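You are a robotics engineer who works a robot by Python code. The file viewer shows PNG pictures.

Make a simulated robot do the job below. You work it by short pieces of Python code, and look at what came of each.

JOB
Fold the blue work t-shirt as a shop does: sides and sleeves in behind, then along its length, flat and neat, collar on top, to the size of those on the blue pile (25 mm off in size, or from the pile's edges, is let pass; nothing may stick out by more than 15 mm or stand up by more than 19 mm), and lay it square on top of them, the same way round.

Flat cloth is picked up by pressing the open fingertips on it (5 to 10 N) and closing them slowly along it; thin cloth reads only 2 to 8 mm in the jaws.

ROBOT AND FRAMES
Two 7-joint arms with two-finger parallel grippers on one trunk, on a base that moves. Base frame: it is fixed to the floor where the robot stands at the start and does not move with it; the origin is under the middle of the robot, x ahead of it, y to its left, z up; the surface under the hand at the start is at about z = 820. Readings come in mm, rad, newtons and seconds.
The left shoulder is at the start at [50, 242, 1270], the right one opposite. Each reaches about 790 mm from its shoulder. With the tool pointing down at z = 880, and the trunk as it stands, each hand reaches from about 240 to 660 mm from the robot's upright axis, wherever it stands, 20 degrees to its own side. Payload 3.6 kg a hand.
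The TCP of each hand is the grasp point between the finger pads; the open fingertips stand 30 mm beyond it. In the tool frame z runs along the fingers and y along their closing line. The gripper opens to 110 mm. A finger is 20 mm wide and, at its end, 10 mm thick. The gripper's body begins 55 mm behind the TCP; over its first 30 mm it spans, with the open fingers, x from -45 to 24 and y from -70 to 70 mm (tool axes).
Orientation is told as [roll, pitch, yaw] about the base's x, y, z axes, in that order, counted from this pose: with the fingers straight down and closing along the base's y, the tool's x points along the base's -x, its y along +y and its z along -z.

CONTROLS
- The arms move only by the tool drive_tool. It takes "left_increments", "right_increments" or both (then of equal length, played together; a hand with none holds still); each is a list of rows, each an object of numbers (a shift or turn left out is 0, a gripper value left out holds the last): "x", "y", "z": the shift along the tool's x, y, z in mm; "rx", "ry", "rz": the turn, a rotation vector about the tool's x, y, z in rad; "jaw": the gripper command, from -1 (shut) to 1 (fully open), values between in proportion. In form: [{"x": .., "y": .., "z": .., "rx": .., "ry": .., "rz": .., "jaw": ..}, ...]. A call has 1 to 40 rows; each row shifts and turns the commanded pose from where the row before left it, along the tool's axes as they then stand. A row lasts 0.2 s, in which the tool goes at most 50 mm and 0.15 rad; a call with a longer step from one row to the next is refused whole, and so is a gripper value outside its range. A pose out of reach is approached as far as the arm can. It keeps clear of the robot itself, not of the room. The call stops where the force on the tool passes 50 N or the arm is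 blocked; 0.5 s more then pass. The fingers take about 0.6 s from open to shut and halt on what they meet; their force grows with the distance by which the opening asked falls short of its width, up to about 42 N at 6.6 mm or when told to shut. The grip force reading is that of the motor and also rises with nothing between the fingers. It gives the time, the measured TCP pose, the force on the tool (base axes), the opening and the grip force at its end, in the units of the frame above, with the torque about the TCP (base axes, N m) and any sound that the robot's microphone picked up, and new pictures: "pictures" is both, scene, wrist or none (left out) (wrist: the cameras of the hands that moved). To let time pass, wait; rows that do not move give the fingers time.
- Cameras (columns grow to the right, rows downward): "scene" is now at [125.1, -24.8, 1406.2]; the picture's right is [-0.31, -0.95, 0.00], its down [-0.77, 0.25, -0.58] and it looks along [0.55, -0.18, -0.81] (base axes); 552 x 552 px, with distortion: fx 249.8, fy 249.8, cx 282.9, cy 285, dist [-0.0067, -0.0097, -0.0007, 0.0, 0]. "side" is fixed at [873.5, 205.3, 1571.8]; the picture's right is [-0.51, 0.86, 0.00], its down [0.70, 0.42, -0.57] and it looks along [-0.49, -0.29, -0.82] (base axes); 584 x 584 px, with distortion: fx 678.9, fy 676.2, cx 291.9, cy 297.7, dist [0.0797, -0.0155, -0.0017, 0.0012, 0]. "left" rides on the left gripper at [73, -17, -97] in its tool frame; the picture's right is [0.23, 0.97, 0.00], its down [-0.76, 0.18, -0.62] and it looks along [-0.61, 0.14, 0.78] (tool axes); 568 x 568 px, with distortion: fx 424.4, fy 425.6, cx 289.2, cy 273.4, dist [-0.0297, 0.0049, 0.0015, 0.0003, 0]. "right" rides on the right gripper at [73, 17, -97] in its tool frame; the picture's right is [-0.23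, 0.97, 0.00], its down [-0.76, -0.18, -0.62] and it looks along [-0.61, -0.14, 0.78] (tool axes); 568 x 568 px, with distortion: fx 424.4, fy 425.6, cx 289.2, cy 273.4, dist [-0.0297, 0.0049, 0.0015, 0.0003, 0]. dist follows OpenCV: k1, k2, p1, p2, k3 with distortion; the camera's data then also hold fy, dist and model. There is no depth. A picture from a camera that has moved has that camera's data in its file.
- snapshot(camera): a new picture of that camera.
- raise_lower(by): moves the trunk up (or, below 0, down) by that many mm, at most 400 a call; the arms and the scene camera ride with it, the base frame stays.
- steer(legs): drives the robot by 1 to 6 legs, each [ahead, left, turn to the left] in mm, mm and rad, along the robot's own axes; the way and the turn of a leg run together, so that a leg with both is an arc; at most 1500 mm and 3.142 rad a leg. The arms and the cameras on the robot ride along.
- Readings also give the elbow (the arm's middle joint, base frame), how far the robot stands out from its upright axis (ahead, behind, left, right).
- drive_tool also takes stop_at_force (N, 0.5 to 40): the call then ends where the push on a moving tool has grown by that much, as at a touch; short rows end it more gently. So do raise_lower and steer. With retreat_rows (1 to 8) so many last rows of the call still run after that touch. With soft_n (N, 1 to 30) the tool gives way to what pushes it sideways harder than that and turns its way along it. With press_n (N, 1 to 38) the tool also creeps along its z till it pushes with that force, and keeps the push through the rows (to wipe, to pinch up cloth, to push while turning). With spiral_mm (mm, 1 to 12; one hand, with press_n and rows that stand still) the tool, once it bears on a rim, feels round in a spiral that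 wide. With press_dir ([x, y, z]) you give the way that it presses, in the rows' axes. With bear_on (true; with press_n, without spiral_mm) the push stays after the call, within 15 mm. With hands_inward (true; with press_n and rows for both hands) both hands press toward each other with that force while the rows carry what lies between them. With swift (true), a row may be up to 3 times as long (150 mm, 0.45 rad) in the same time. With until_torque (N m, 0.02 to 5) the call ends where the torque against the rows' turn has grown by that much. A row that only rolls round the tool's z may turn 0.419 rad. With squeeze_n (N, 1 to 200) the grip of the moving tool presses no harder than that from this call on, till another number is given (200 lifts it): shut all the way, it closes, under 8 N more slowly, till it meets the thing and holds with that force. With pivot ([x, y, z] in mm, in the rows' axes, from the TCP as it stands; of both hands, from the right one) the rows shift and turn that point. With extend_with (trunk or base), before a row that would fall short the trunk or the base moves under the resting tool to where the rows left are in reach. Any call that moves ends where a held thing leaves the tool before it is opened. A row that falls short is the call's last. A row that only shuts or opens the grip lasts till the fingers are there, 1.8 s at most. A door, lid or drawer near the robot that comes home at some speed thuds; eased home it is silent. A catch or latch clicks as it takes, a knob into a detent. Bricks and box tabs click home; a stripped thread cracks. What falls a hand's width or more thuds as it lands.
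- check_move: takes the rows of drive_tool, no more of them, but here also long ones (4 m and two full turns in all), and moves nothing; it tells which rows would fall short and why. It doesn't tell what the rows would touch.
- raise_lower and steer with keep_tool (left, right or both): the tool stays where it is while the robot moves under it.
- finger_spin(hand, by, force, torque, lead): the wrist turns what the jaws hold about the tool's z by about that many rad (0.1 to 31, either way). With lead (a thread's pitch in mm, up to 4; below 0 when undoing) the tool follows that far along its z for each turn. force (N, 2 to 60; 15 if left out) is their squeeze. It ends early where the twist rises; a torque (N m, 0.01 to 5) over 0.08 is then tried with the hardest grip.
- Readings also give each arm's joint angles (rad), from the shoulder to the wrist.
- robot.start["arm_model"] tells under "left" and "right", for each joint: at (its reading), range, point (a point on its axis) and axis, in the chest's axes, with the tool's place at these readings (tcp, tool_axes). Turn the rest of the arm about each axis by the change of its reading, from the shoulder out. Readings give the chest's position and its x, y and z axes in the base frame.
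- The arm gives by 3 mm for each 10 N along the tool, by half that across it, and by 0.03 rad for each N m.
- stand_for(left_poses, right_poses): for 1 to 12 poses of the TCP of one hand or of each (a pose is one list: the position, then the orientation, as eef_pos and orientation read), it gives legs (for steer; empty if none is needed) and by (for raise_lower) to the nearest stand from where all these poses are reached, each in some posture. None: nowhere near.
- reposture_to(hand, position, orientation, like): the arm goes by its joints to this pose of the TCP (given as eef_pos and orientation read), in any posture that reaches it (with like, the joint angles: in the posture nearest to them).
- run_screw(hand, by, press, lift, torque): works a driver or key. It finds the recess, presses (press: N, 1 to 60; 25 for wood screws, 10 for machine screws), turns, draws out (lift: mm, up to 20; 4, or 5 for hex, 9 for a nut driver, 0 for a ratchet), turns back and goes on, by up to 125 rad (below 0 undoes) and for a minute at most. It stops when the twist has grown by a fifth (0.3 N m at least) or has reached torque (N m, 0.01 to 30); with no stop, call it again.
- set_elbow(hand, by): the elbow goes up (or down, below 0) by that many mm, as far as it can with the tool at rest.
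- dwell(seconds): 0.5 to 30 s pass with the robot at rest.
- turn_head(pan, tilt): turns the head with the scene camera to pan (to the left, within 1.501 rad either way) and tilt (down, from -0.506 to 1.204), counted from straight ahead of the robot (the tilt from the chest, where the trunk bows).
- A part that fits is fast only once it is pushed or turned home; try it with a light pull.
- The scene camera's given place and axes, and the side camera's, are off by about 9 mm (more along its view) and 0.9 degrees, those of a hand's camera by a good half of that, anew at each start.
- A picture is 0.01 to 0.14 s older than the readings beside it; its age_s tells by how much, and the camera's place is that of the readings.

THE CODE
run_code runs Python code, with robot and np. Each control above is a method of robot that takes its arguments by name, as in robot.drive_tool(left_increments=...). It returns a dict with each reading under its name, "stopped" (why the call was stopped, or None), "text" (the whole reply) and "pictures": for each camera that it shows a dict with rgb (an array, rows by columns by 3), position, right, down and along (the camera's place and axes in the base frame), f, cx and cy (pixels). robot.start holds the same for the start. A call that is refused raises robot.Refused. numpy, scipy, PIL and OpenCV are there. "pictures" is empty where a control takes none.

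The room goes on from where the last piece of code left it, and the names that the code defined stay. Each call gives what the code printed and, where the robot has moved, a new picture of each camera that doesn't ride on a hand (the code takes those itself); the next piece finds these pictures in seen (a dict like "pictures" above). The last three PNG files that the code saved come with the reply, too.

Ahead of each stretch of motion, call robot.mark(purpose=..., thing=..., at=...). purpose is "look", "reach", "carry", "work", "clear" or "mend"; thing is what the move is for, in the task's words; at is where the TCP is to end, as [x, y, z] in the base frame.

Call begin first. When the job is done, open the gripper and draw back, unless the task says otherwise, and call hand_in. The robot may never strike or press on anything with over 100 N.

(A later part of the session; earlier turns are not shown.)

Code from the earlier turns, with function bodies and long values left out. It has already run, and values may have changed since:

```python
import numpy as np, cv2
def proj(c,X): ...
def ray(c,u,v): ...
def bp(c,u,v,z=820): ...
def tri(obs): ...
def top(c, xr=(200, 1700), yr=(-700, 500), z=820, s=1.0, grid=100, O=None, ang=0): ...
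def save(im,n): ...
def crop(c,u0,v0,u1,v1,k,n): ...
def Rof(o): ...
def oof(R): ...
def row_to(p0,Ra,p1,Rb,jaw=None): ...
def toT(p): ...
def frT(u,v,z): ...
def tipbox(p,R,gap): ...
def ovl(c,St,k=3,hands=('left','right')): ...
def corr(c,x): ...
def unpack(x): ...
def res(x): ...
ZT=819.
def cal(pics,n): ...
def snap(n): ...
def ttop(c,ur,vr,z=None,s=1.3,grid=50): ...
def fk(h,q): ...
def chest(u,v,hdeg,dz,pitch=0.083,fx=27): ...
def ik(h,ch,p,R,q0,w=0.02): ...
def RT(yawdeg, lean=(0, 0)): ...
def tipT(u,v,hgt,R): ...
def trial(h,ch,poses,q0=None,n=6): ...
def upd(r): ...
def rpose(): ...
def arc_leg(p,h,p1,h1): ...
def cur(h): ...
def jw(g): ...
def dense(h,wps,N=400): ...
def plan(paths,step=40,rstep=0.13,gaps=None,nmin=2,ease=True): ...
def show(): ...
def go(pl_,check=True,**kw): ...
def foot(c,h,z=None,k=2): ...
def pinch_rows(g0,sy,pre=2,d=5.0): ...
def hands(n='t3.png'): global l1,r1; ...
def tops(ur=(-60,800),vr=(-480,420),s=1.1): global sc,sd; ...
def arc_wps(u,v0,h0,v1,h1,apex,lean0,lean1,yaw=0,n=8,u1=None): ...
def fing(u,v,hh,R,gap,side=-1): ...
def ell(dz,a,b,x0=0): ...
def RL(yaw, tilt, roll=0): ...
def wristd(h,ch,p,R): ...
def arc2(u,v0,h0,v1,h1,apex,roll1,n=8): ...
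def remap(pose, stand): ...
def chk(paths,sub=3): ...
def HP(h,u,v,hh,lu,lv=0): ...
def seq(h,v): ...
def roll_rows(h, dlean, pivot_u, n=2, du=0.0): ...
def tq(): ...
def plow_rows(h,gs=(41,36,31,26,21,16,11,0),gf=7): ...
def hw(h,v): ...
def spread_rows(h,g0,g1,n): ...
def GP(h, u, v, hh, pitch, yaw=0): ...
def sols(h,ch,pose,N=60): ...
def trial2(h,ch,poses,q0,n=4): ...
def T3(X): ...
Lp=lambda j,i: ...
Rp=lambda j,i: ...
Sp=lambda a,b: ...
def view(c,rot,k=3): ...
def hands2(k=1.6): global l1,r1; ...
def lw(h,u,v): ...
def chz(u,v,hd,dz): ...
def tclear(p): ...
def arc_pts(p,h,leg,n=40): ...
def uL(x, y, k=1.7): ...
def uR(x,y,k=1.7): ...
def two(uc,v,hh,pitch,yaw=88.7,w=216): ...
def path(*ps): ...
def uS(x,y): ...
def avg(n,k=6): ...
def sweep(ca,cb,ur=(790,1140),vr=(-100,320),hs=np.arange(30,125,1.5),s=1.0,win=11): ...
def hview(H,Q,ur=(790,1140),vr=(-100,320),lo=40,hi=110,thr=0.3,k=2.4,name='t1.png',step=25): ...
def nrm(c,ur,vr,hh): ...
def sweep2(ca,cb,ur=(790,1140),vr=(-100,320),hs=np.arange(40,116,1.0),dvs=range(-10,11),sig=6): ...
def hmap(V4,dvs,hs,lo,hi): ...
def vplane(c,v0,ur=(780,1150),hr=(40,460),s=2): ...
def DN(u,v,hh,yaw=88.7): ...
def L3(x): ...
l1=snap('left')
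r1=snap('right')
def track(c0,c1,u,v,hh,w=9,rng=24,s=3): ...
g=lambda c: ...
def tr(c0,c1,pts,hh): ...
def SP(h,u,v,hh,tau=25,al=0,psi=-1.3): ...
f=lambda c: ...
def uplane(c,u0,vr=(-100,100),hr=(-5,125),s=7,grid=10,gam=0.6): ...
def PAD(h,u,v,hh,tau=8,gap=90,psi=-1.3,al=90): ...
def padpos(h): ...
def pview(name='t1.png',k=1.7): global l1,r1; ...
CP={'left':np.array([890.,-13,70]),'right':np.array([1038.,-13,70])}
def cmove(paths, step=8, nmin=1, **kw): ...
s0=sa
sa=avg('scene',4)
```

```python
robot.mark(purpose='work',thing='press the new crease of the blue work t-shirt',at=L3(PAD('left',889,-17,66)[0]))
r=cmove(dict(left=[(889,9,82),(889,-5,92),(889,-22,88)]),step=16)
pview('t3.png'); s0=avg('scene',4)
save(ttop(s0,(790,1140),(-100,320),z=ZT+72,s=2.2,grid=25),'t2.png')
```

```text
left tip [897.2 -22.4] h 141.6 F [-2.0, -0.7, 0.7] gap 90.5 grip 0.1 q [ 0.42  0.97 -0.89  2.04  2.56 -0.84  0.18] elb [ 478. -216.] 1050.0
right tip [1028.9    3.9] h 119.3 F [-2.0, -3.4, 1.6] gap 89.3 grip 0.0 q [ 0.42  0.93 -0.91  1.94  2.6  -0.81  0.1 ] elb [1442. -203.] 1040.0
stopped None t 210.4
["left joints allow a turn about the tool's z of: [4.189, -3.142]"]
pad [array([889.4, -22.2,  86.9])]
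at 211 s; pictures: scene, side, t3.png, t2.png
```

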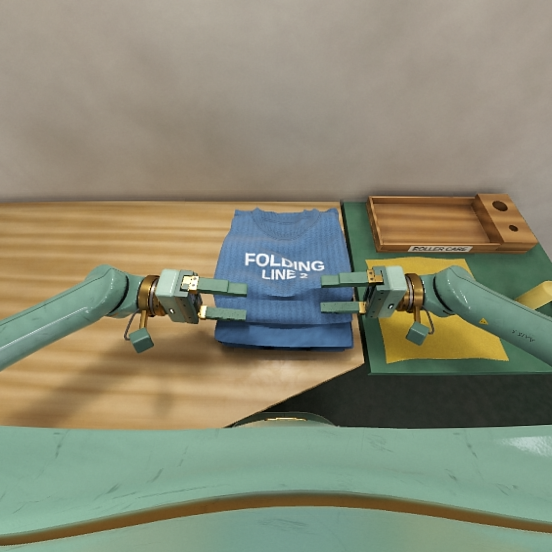

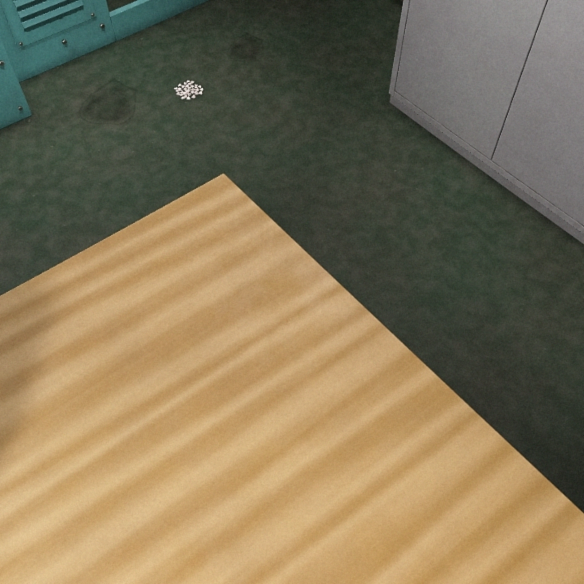

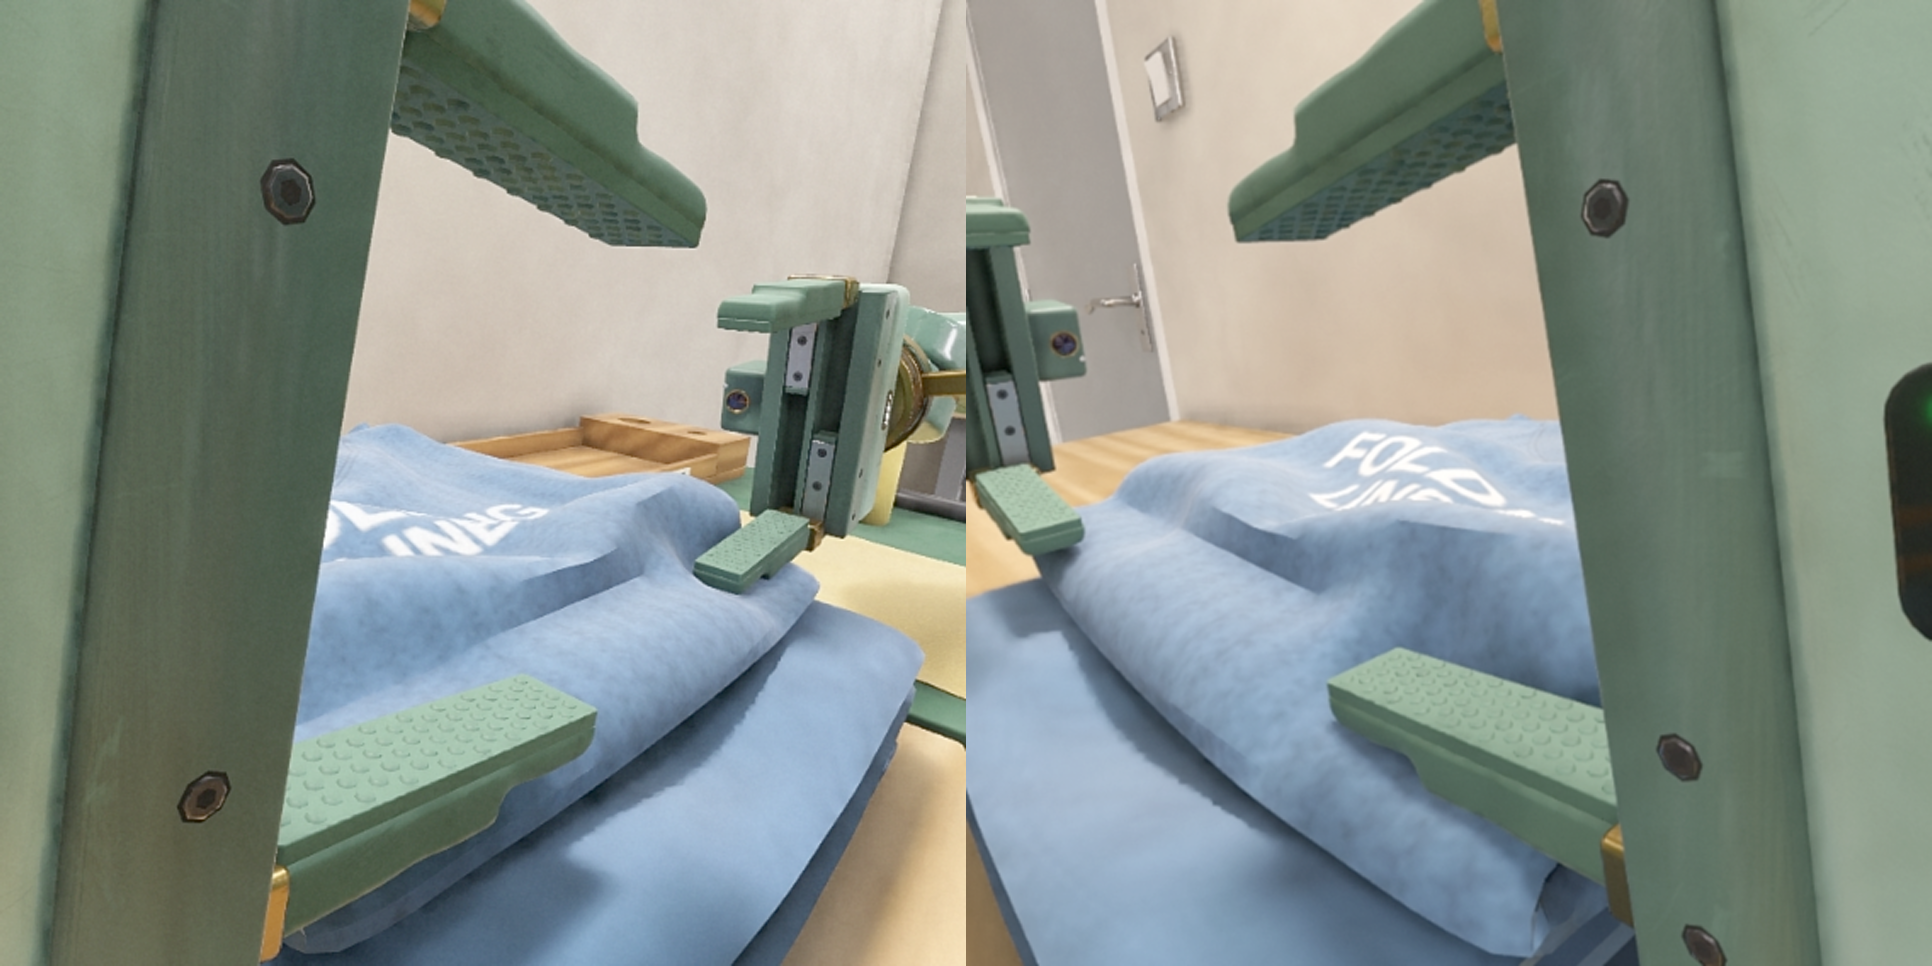

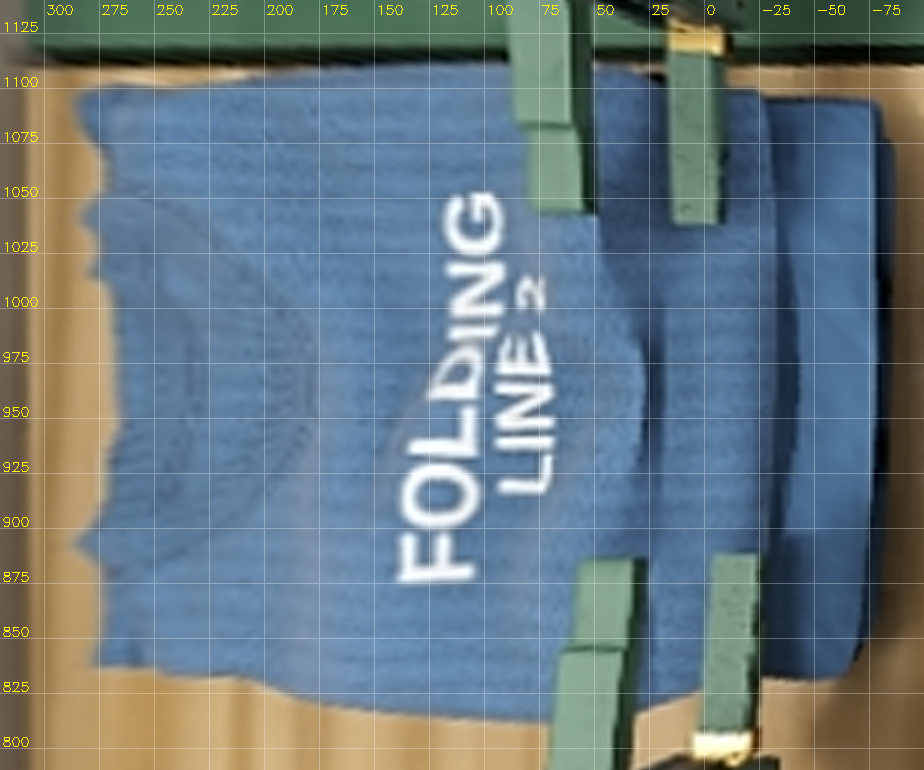

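```python
r=cmove(dict(left=[(889,-21,76),(889,-19,64.5),(889,-19,64.5),(889,-19,64.5),(889,-19,64.5),(889,-19,64.5),(889,-19,64.5)],
             right=[(1037,5,64.5),(1037,5,64.5),(1037,4,80),(1037,-10,90),(1037,-27,86),(1037,-26,73),(1037,-24,60)]),step=[8,6,16,16,16,8,7])
pview('t3.png'); sa=avg('scene',4)
save(ttop(sa,(790,1140),(-100,320),z=ZT+66,s=2.2,grid=25),'t2.png')
```

```text
left tip [896.6 -19.7] h 122.7 F [-3.8, -1.5, 15.3] gap 88.8 grip 0.1 q [ 0.39  0.94 -0.89  1.97  2.57 -0.87  0.13] elb [ 485. -217.] 1040.1
right tip [1028.7  -24.5] h 115.9 F [-1.0, -1.5, 7.2] gap 88.6 grip 0.1 q [ 0.35  0.97 -0.91  2.01  2.59 -0.75  0.02] elb [1450. -218.] 1045.0
stopped None t 213.5
["left joints allow a turn about the tool's z of: [4.014, -3.142]", "right joints allow a turn about the tool's z of: [3.142, -4.014]"]
pad [array([889.1, -19.3,  68.9]), array([1035.9,  -24.8,   62.1])]
at 214 s; pictures: scene, side, t3.png, t2.png
```

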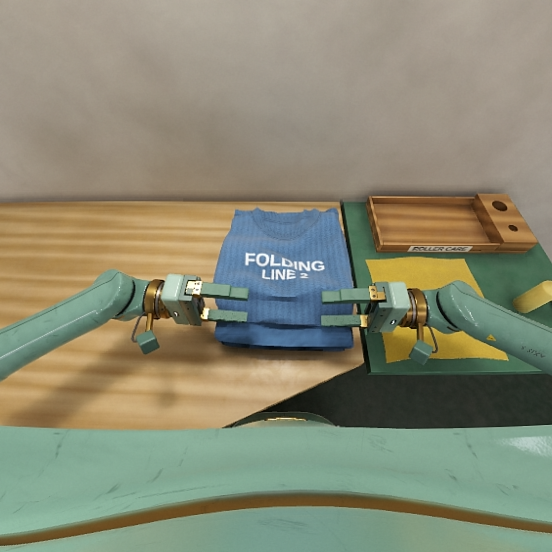

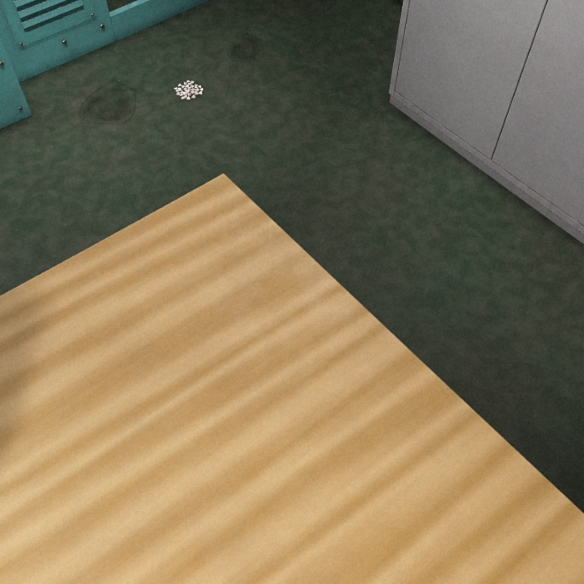

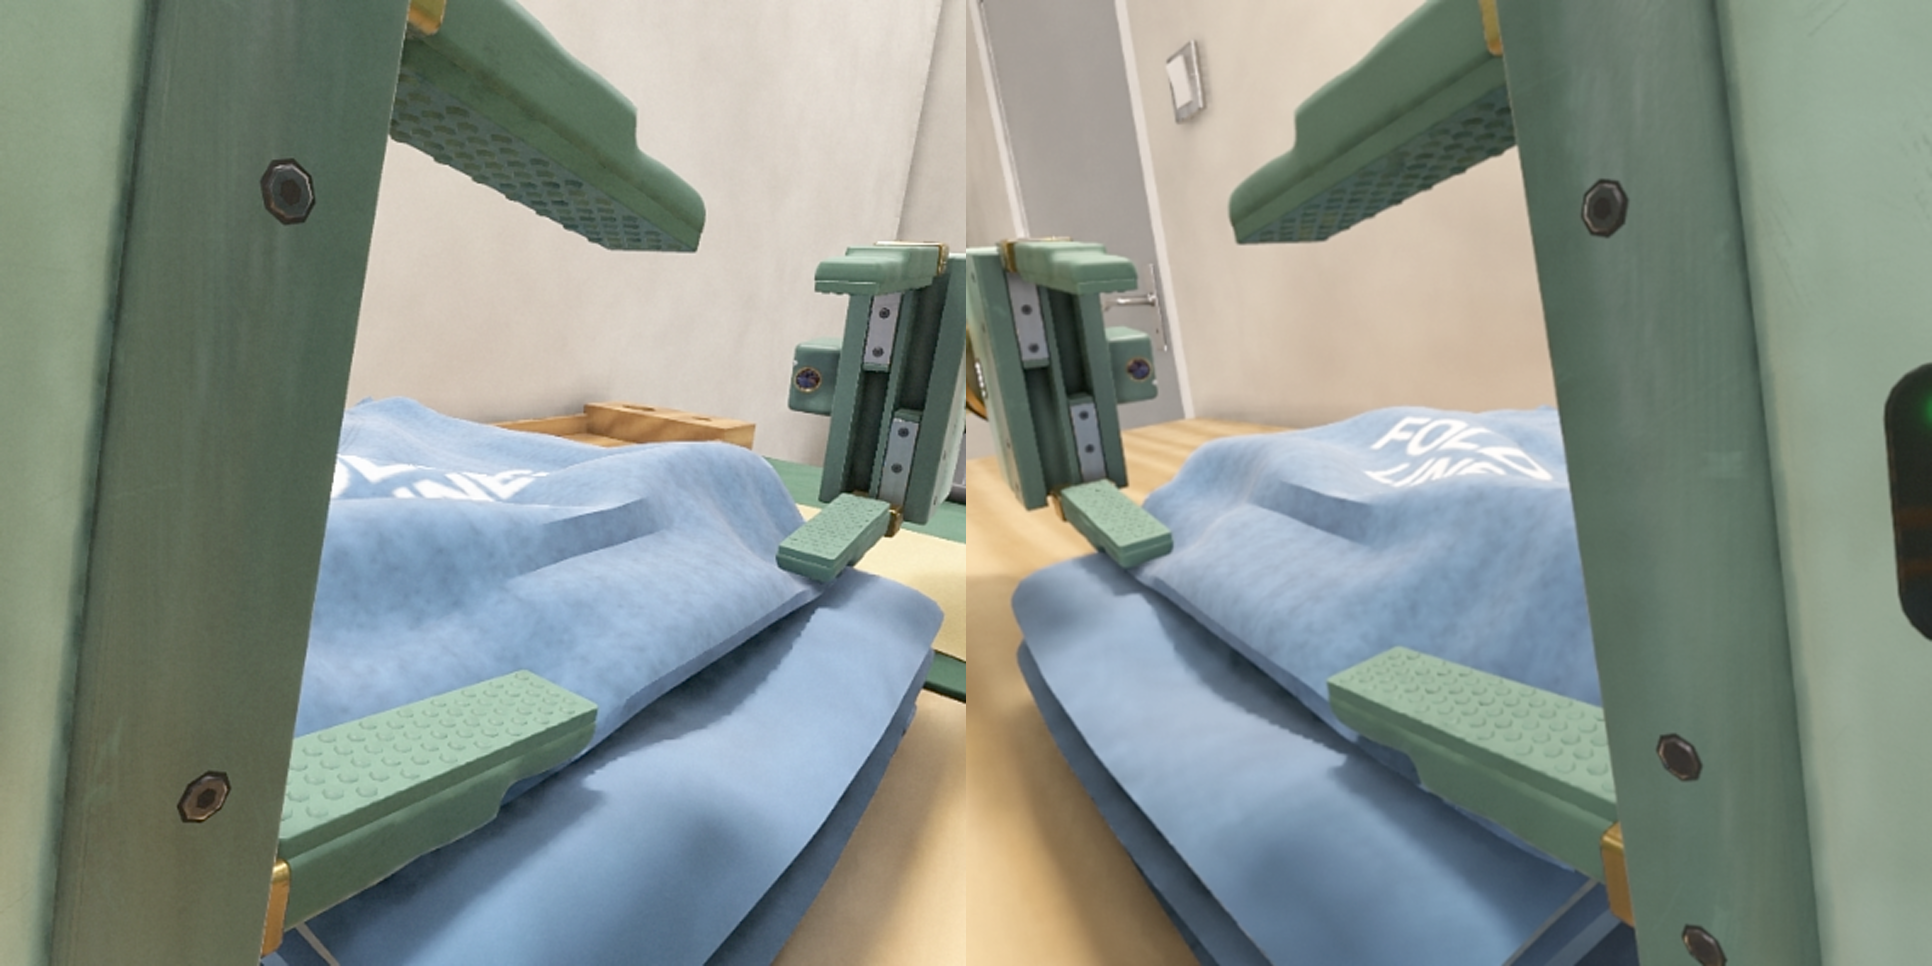

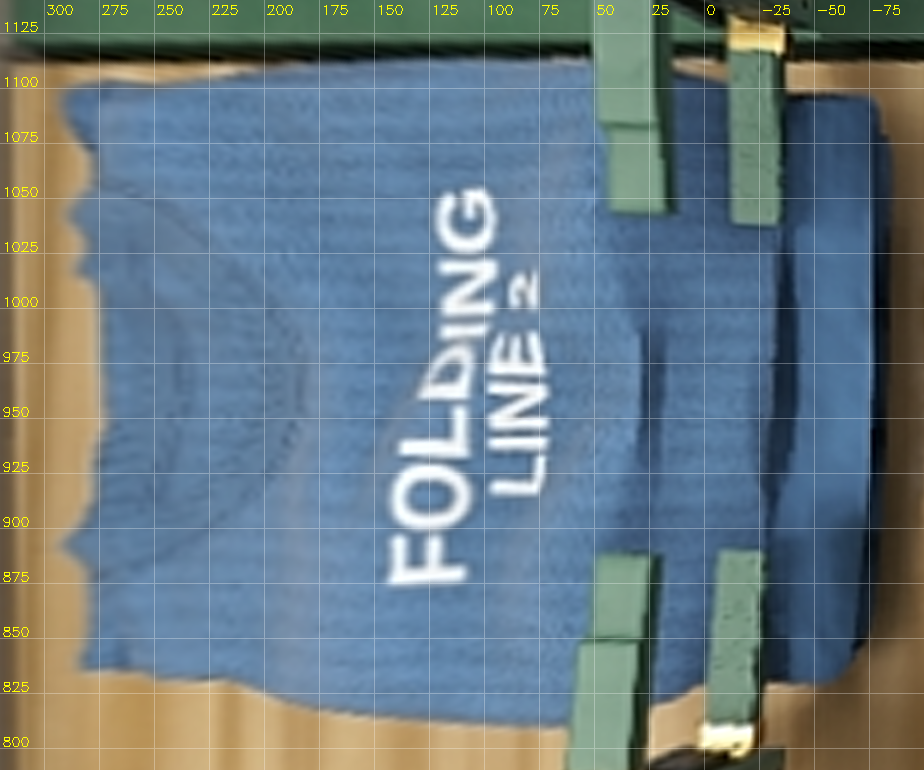

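```python
robot.mark(purpose='work',thing='draw the fold of the blue work t-shirt to the edge of the pile',at=L3(PAD('left',888,-56,66)[0]))
r=cmove(dict(left=[(888.5,-41,65)],right=[(1036.5,-46,59.5)]),step=4)
pview('t3.png'); s0=sa; sa=avg('scene',4)
save(np.hstack([ttop(c,(790,1140),(-100,320),z=ZT+66,s=2.2,grid=25) for c in (s0,sa)]),'t2.png')
```

```text
left tip [896.5 -41.6] h 118.9 F [-1.9, -0.7, 0.7] gap 90.5 grip 0.0 q [ 0.33  0.97 -0.88  2.03  2.55 -0.83  0.1 ] elb [ 478. -232.] 1042.9
right tip [1028.6  -46.5] h 112.8 F [-0.9, -1.4, -1.6] gap 89.5 grip 0.0 q [ 0.28  1.   -0.9   2.07  2.57 -0.71 -0.02] elb [1456. -233.] 1048.1
stopped None t 215.1
["left joints allow a turn about the tool's z of: [4.014, -3.142]", "right joints allow a turn about the tool's z of: [3.316, -3.84]"]
pad [array([888.7, -41.4,  64.2]), array([1036. ,  -46.7,   58.6])]
at 215 s; pictures: scene, side, t3.png, t2.png
```

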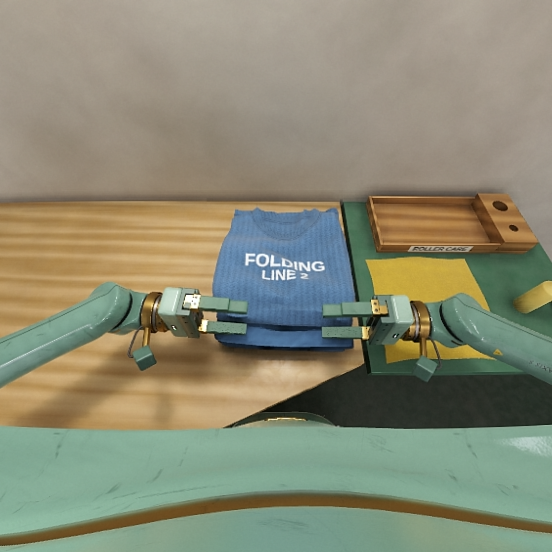

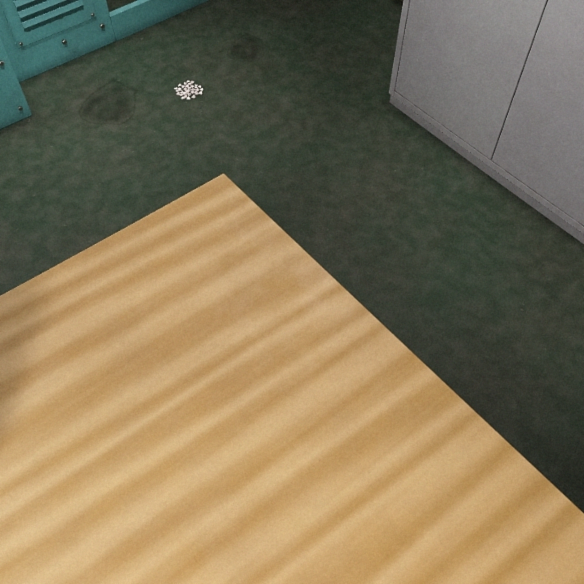

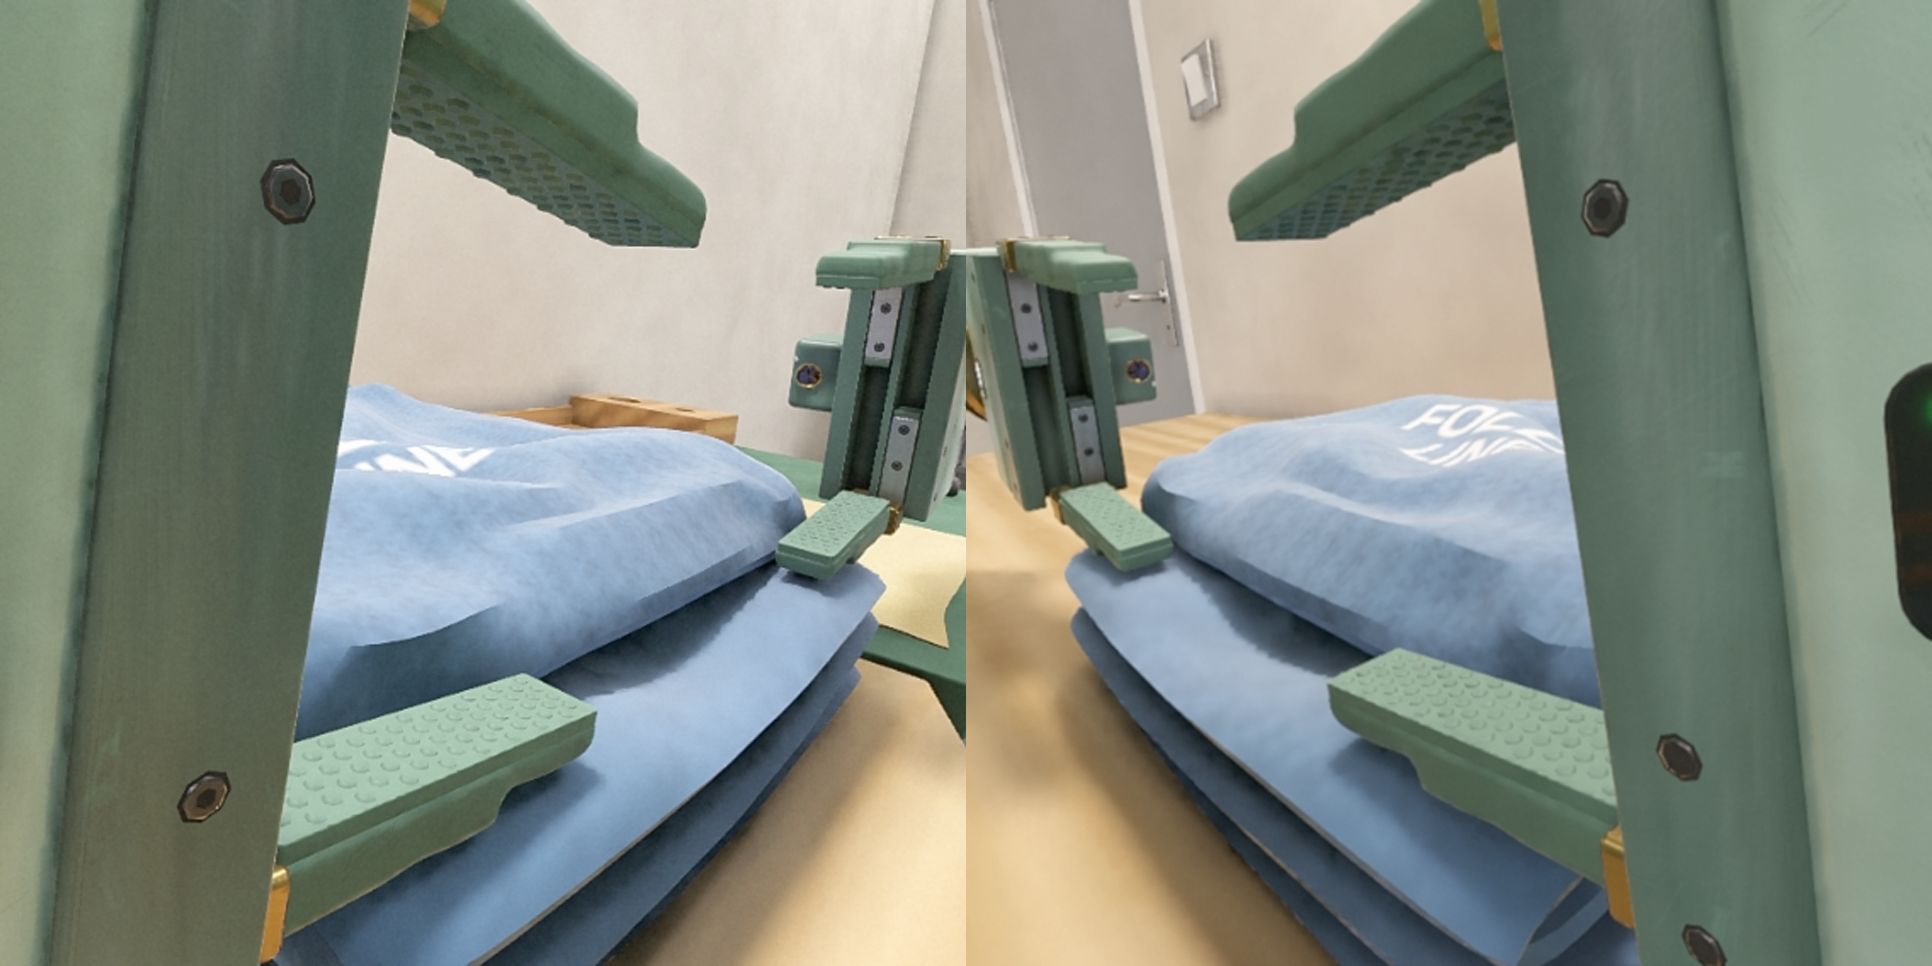

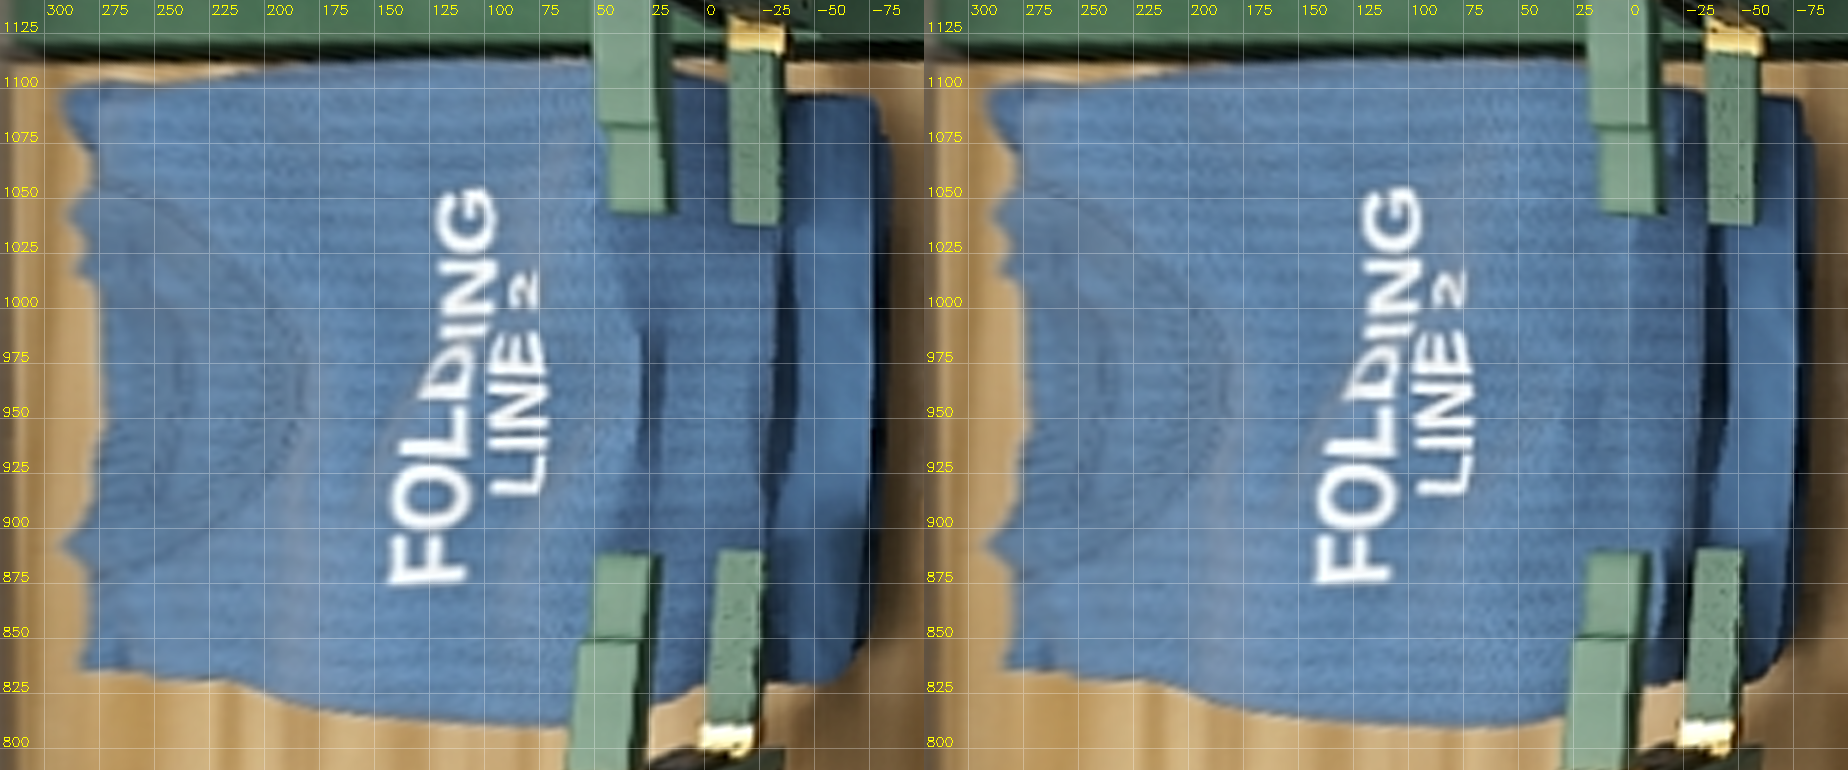

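```python
robot.mark(purpose='mend',thing='fold corners of the blue work t-shirt',at=L3(PAD('left',785,-5,72,14,44)[0]))
P=dict(left=[PAD('left',840,-46,70,9,90),PAD('left',792,-36,72,12,66),PAD('left',785,-8,72,14,44)],
       right=[PAD('right',1088,-51,66,9,90),PAD('right',1136,-40,68,12,66),PAD('right',1143,-10,68,14,44)])
pl=plan(P,step=22)
n=len(pl['left_increments'])
for h in('left','right'): pl[h+'_increments'][int(n*0.55)]['jaw']=jw(44)
print(n); r=go(pl); print(padpos('left'),padpos('right'))
pview('t3.png'); sa=avg('scene',4)
save(np.vstack([uplane(l1,822,(-90,130),(25,125)),uplane(r1,1104,(-90,130),(25,125))]),'t1.png')
save(ttop(sa,(790,1140),(-100,320),z=ZT+80,s=2.2,grid=25),'t2.png')
print(T3(l1['position']),T3(r1['position']))
```

```text
9
left tip [793.5  -8.1] h 102.3 F [-2.1, -0.8, 0.5] gap 44.4 grip 0.0 q [ 0.22  1.05 -0.61  1.84  2.7  -1.2   0.17] elb [ 460. -251.] 1066.1
right tip [1134.6   -9.1] h 99.0 F [-0.8, -1.2, -1.3] gap 43.7 grip 0.1 q [ 0.1   1.06 -0.52  1.88  2.67 -1.13  0.14] elb [1471. -258.] 1066.1
stopped None t 217.3
["left joints allow a turn about the tool's z of: [4.363, -2.967]", "right joints allow a turn about the tool's z of: [2.967, -4.363]"]
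[785.9  -8.   71. ] [1142.3   -9.2   68.1]
[673.2 -76.5 147. ] [1255.3  -86.3  145.1]
at 217 s; pictures: scene, side, t3.png, t1.png, t2.png
```

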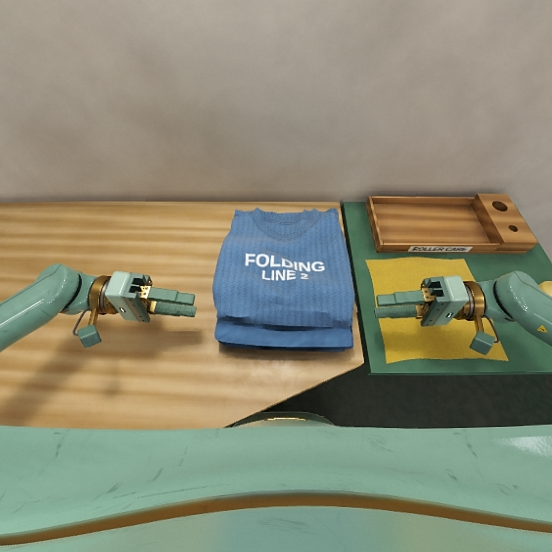

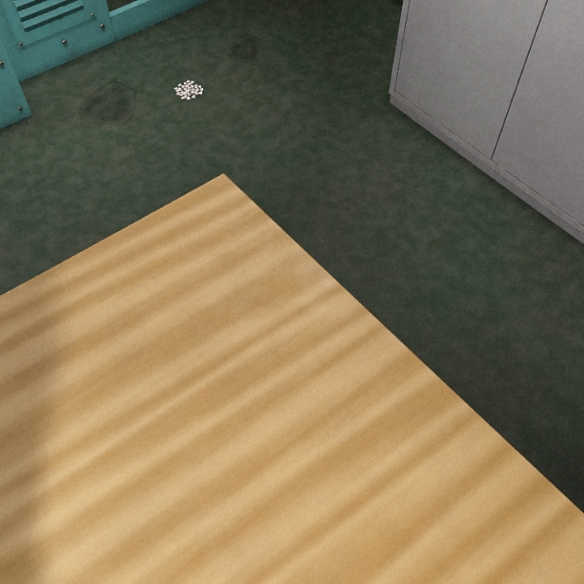

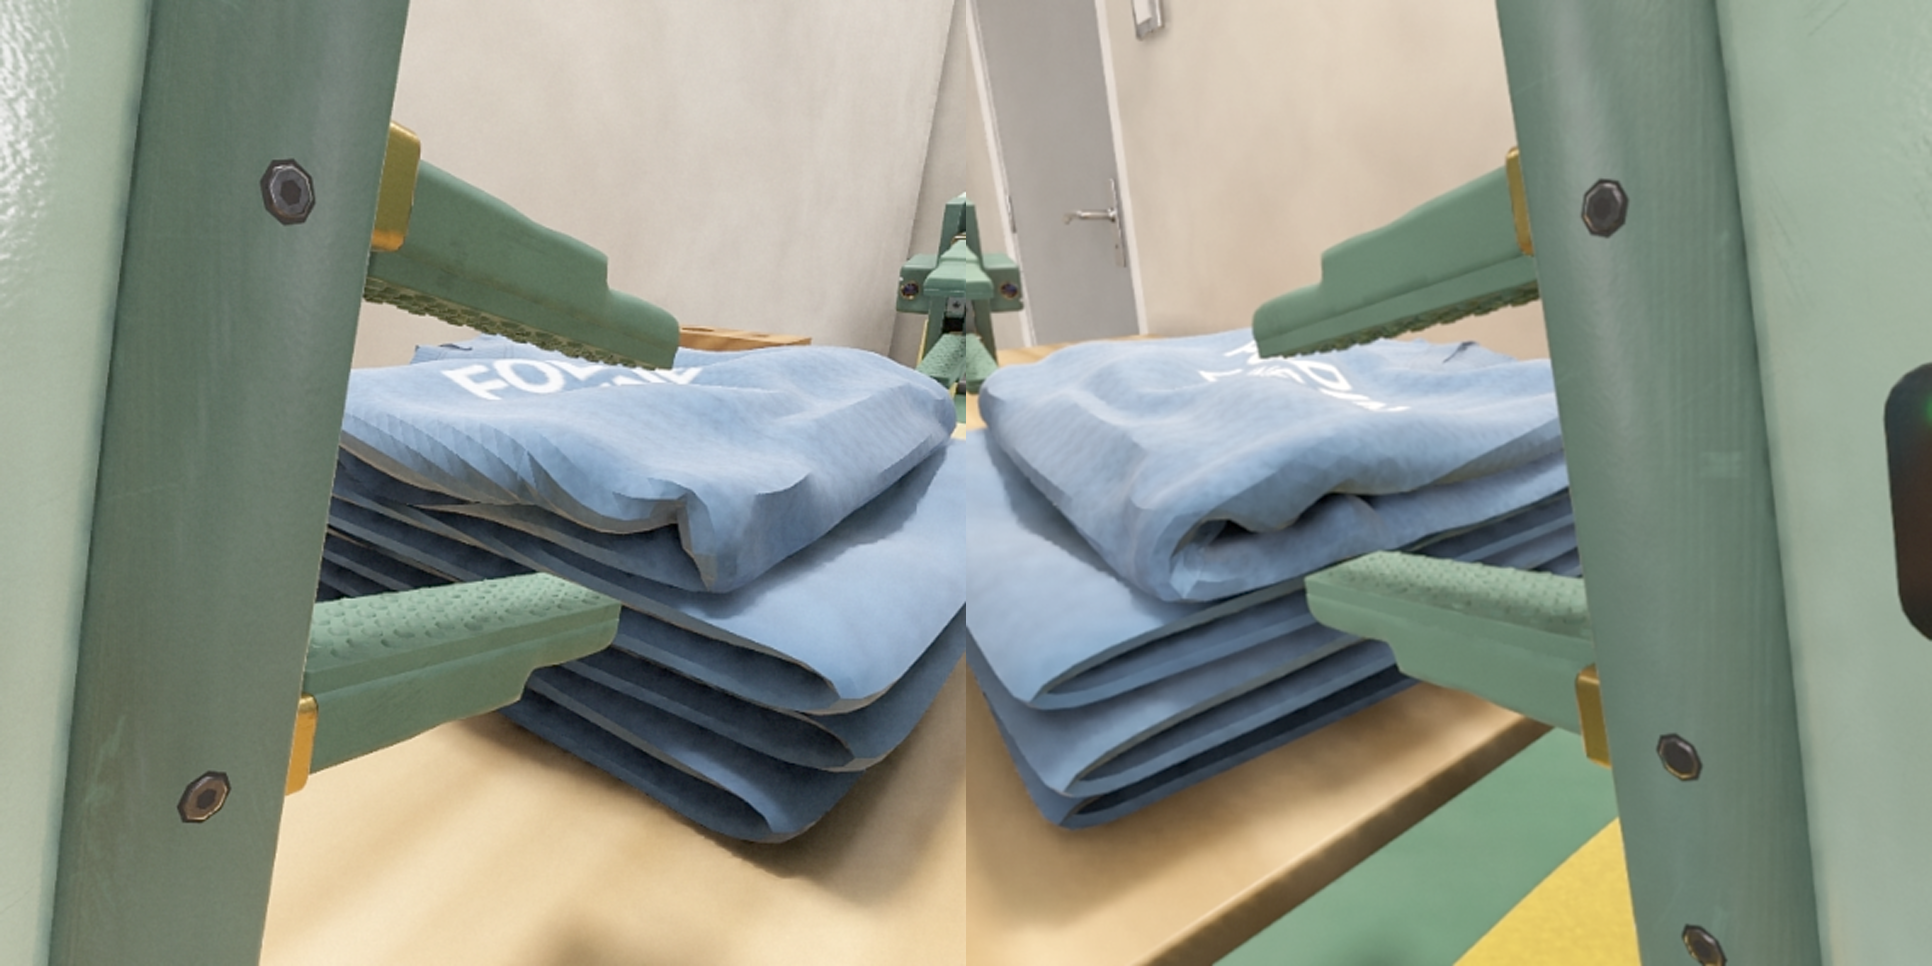

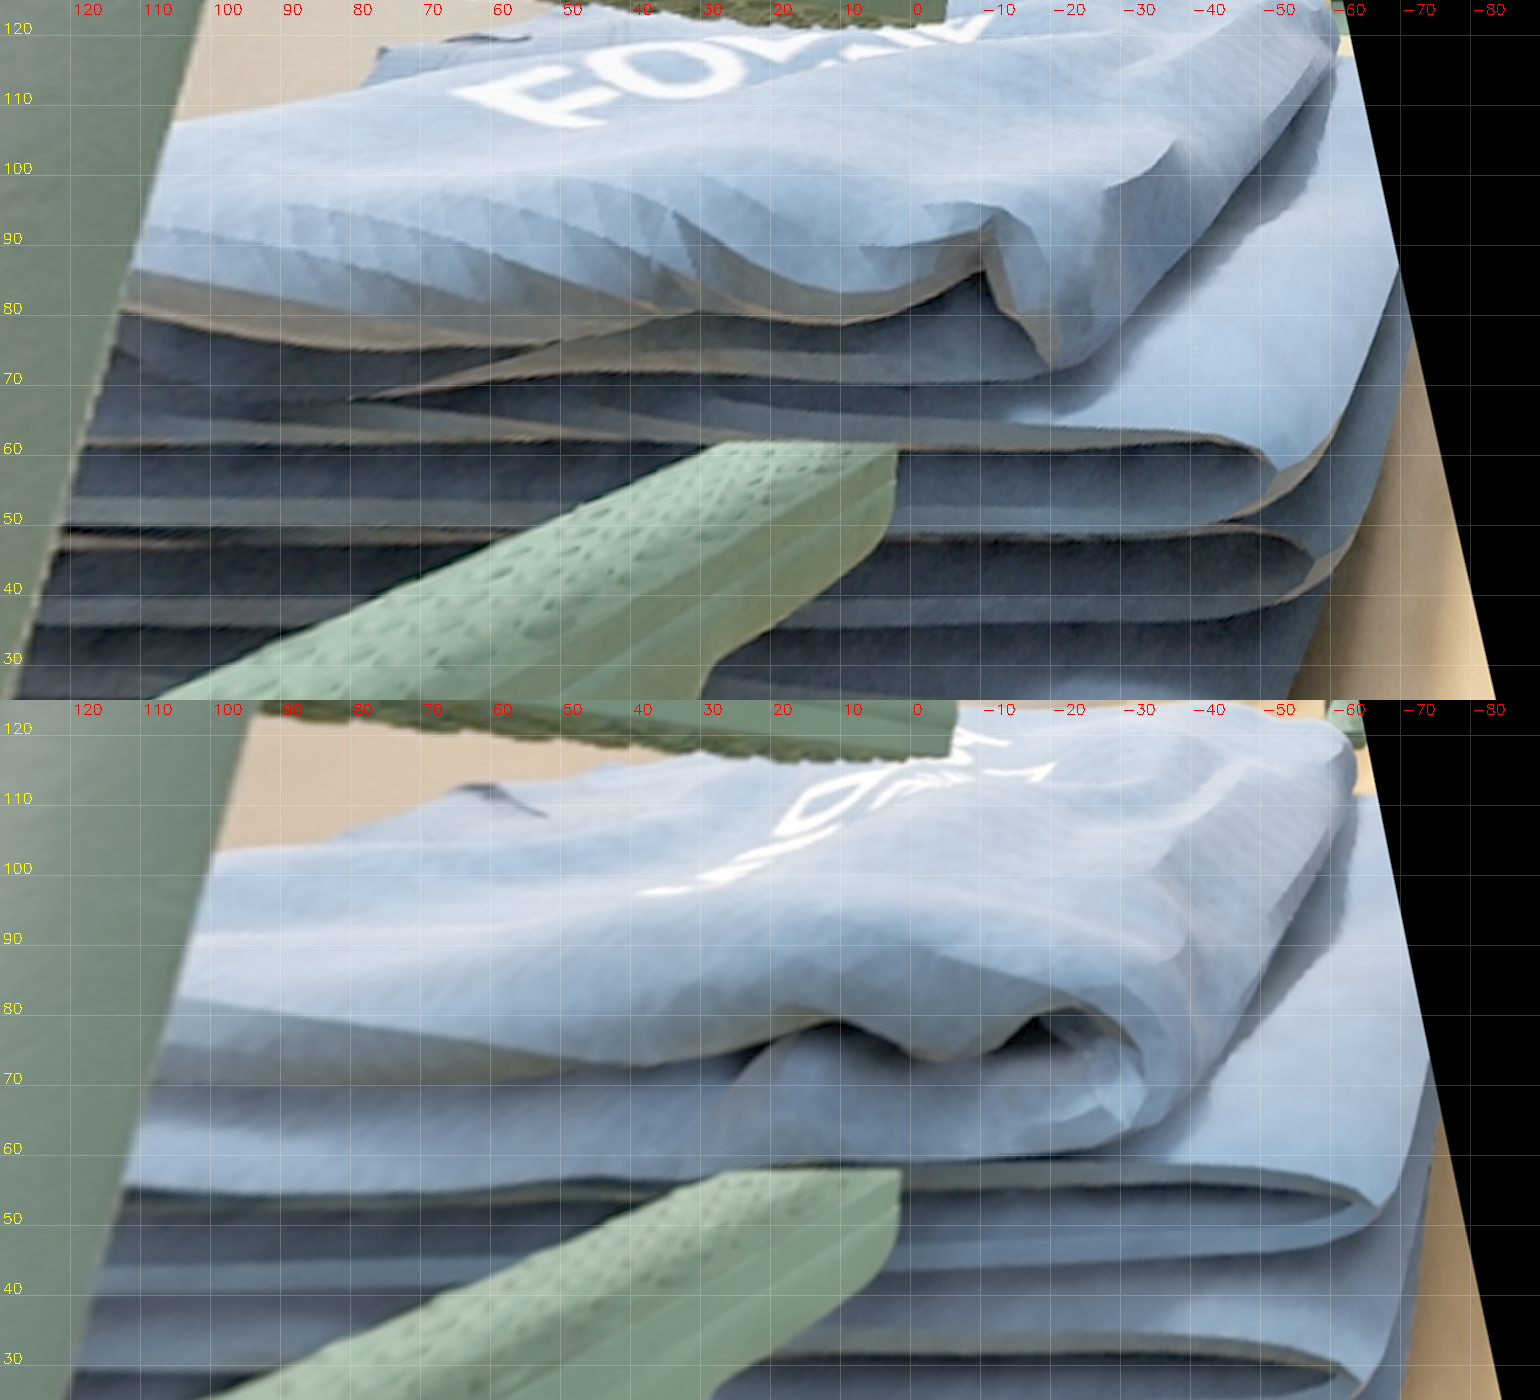

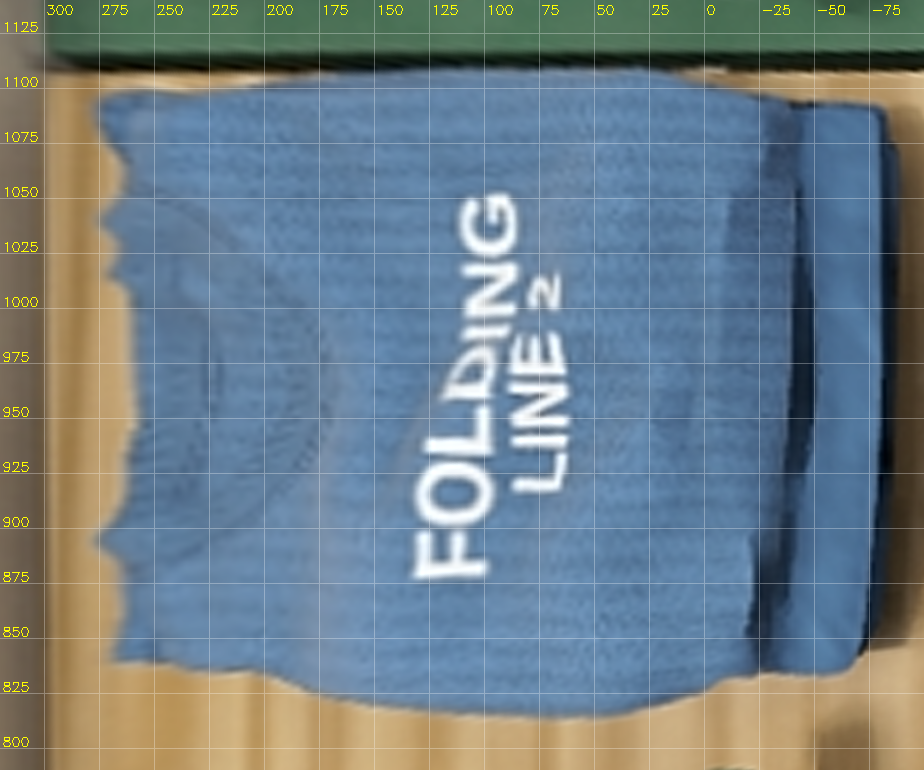

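```python
P=dict(left=[PAD('left',795,5,108,11,70),PAD('left',850,28,114,8,90),PAD('left',890,32,100,8,90)],
       right=[PAD('right',1133,2,105,11,70),PAD('right',1078,24,111,8,90),PAD('right',1037,28,97,8,90)])
pl=plan(P,step=28)
for h in('left','right'): pl[h+'_increments'][0]['jaw']=jw(90)
robot.mark(purpose='mend',thing='draw the blue work t-shirt back to the edge of the pile',at=L3(PAD('left',889,-15,68)[0]))
r=go(pl); print(padpos('left'),padpos('right'))
CP={'left':padpos('left'),'right':padpos('right')}
r=cmove(dict(left=[(890,28,84),(890,20,69),(889.5,-10,68.5)],right=[(1037,24,80),(1037,16,63.5),(1036.5,-14,63)]),step=[9,7,5])
pview('t3.png'); s0=sa; sa=avg('scene',4)
save(np.hstack([ttop(c,(790,1140),(-110,310),z=ZT+72,s=2.2,grid=25) for c in (s0,sa)]),'t2.png')
```

```text
left tip [897.1  32. ] h 154.6 F [-2.2, -0.6, 0.9] gap 90.5 grip 0.2 q [ 0.45  0.82 -0.73  1.89  2.49 -1.04  0.39] elb [ 508. -196.] 1023.9
right tip [1029.3   28.4] h 151.8 F [-0.7, -1.5, -1.5] gap 89.8 grip 0.1 q [ 0.36  0.84 -0.68  1.95  2.43 -0.96  0.39] elb [1426. -205.] 1022.0
stopped None t 219.4
["left joints allow a turn about the tool's z of: [4.189, -2.967]", "right joints allow a turn about the tool's z of: [2.967, -4.189]"]
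[889.3  32.5  99.9] [1037.1   28.1   97.4]
left tip [897.   -9.1] h 125.6 F [0.5, 3.7, 8.3] gap 89.5 grip 0.0 q [ 0.29  0.84 -0.7   1.95  2.46 -0.99  0.27] elb [ 501. -231.] 1017.0
right tip [1028.5  -12.3] h 119.2 F [0.8, 3.1, 6.2] gap 88.8 grip 0.0 q [ 0.2   0.85 -0.66  1.99  2.4  -0.92  0.26] elb [1427. -239.] 1013.9
stopped None t 222.3
["left joints allow a turn about the tool's z of: [4.014, -3.142]", "right joints allow a turn about the tool's z of: [3.142, -4.014]"]
pad [array([889.5,  -8. ,  71.4]), array([1036. ,  -11.9,   65.3])]
at 222 s; pictures: scene, side, t3.png, t2.png
```

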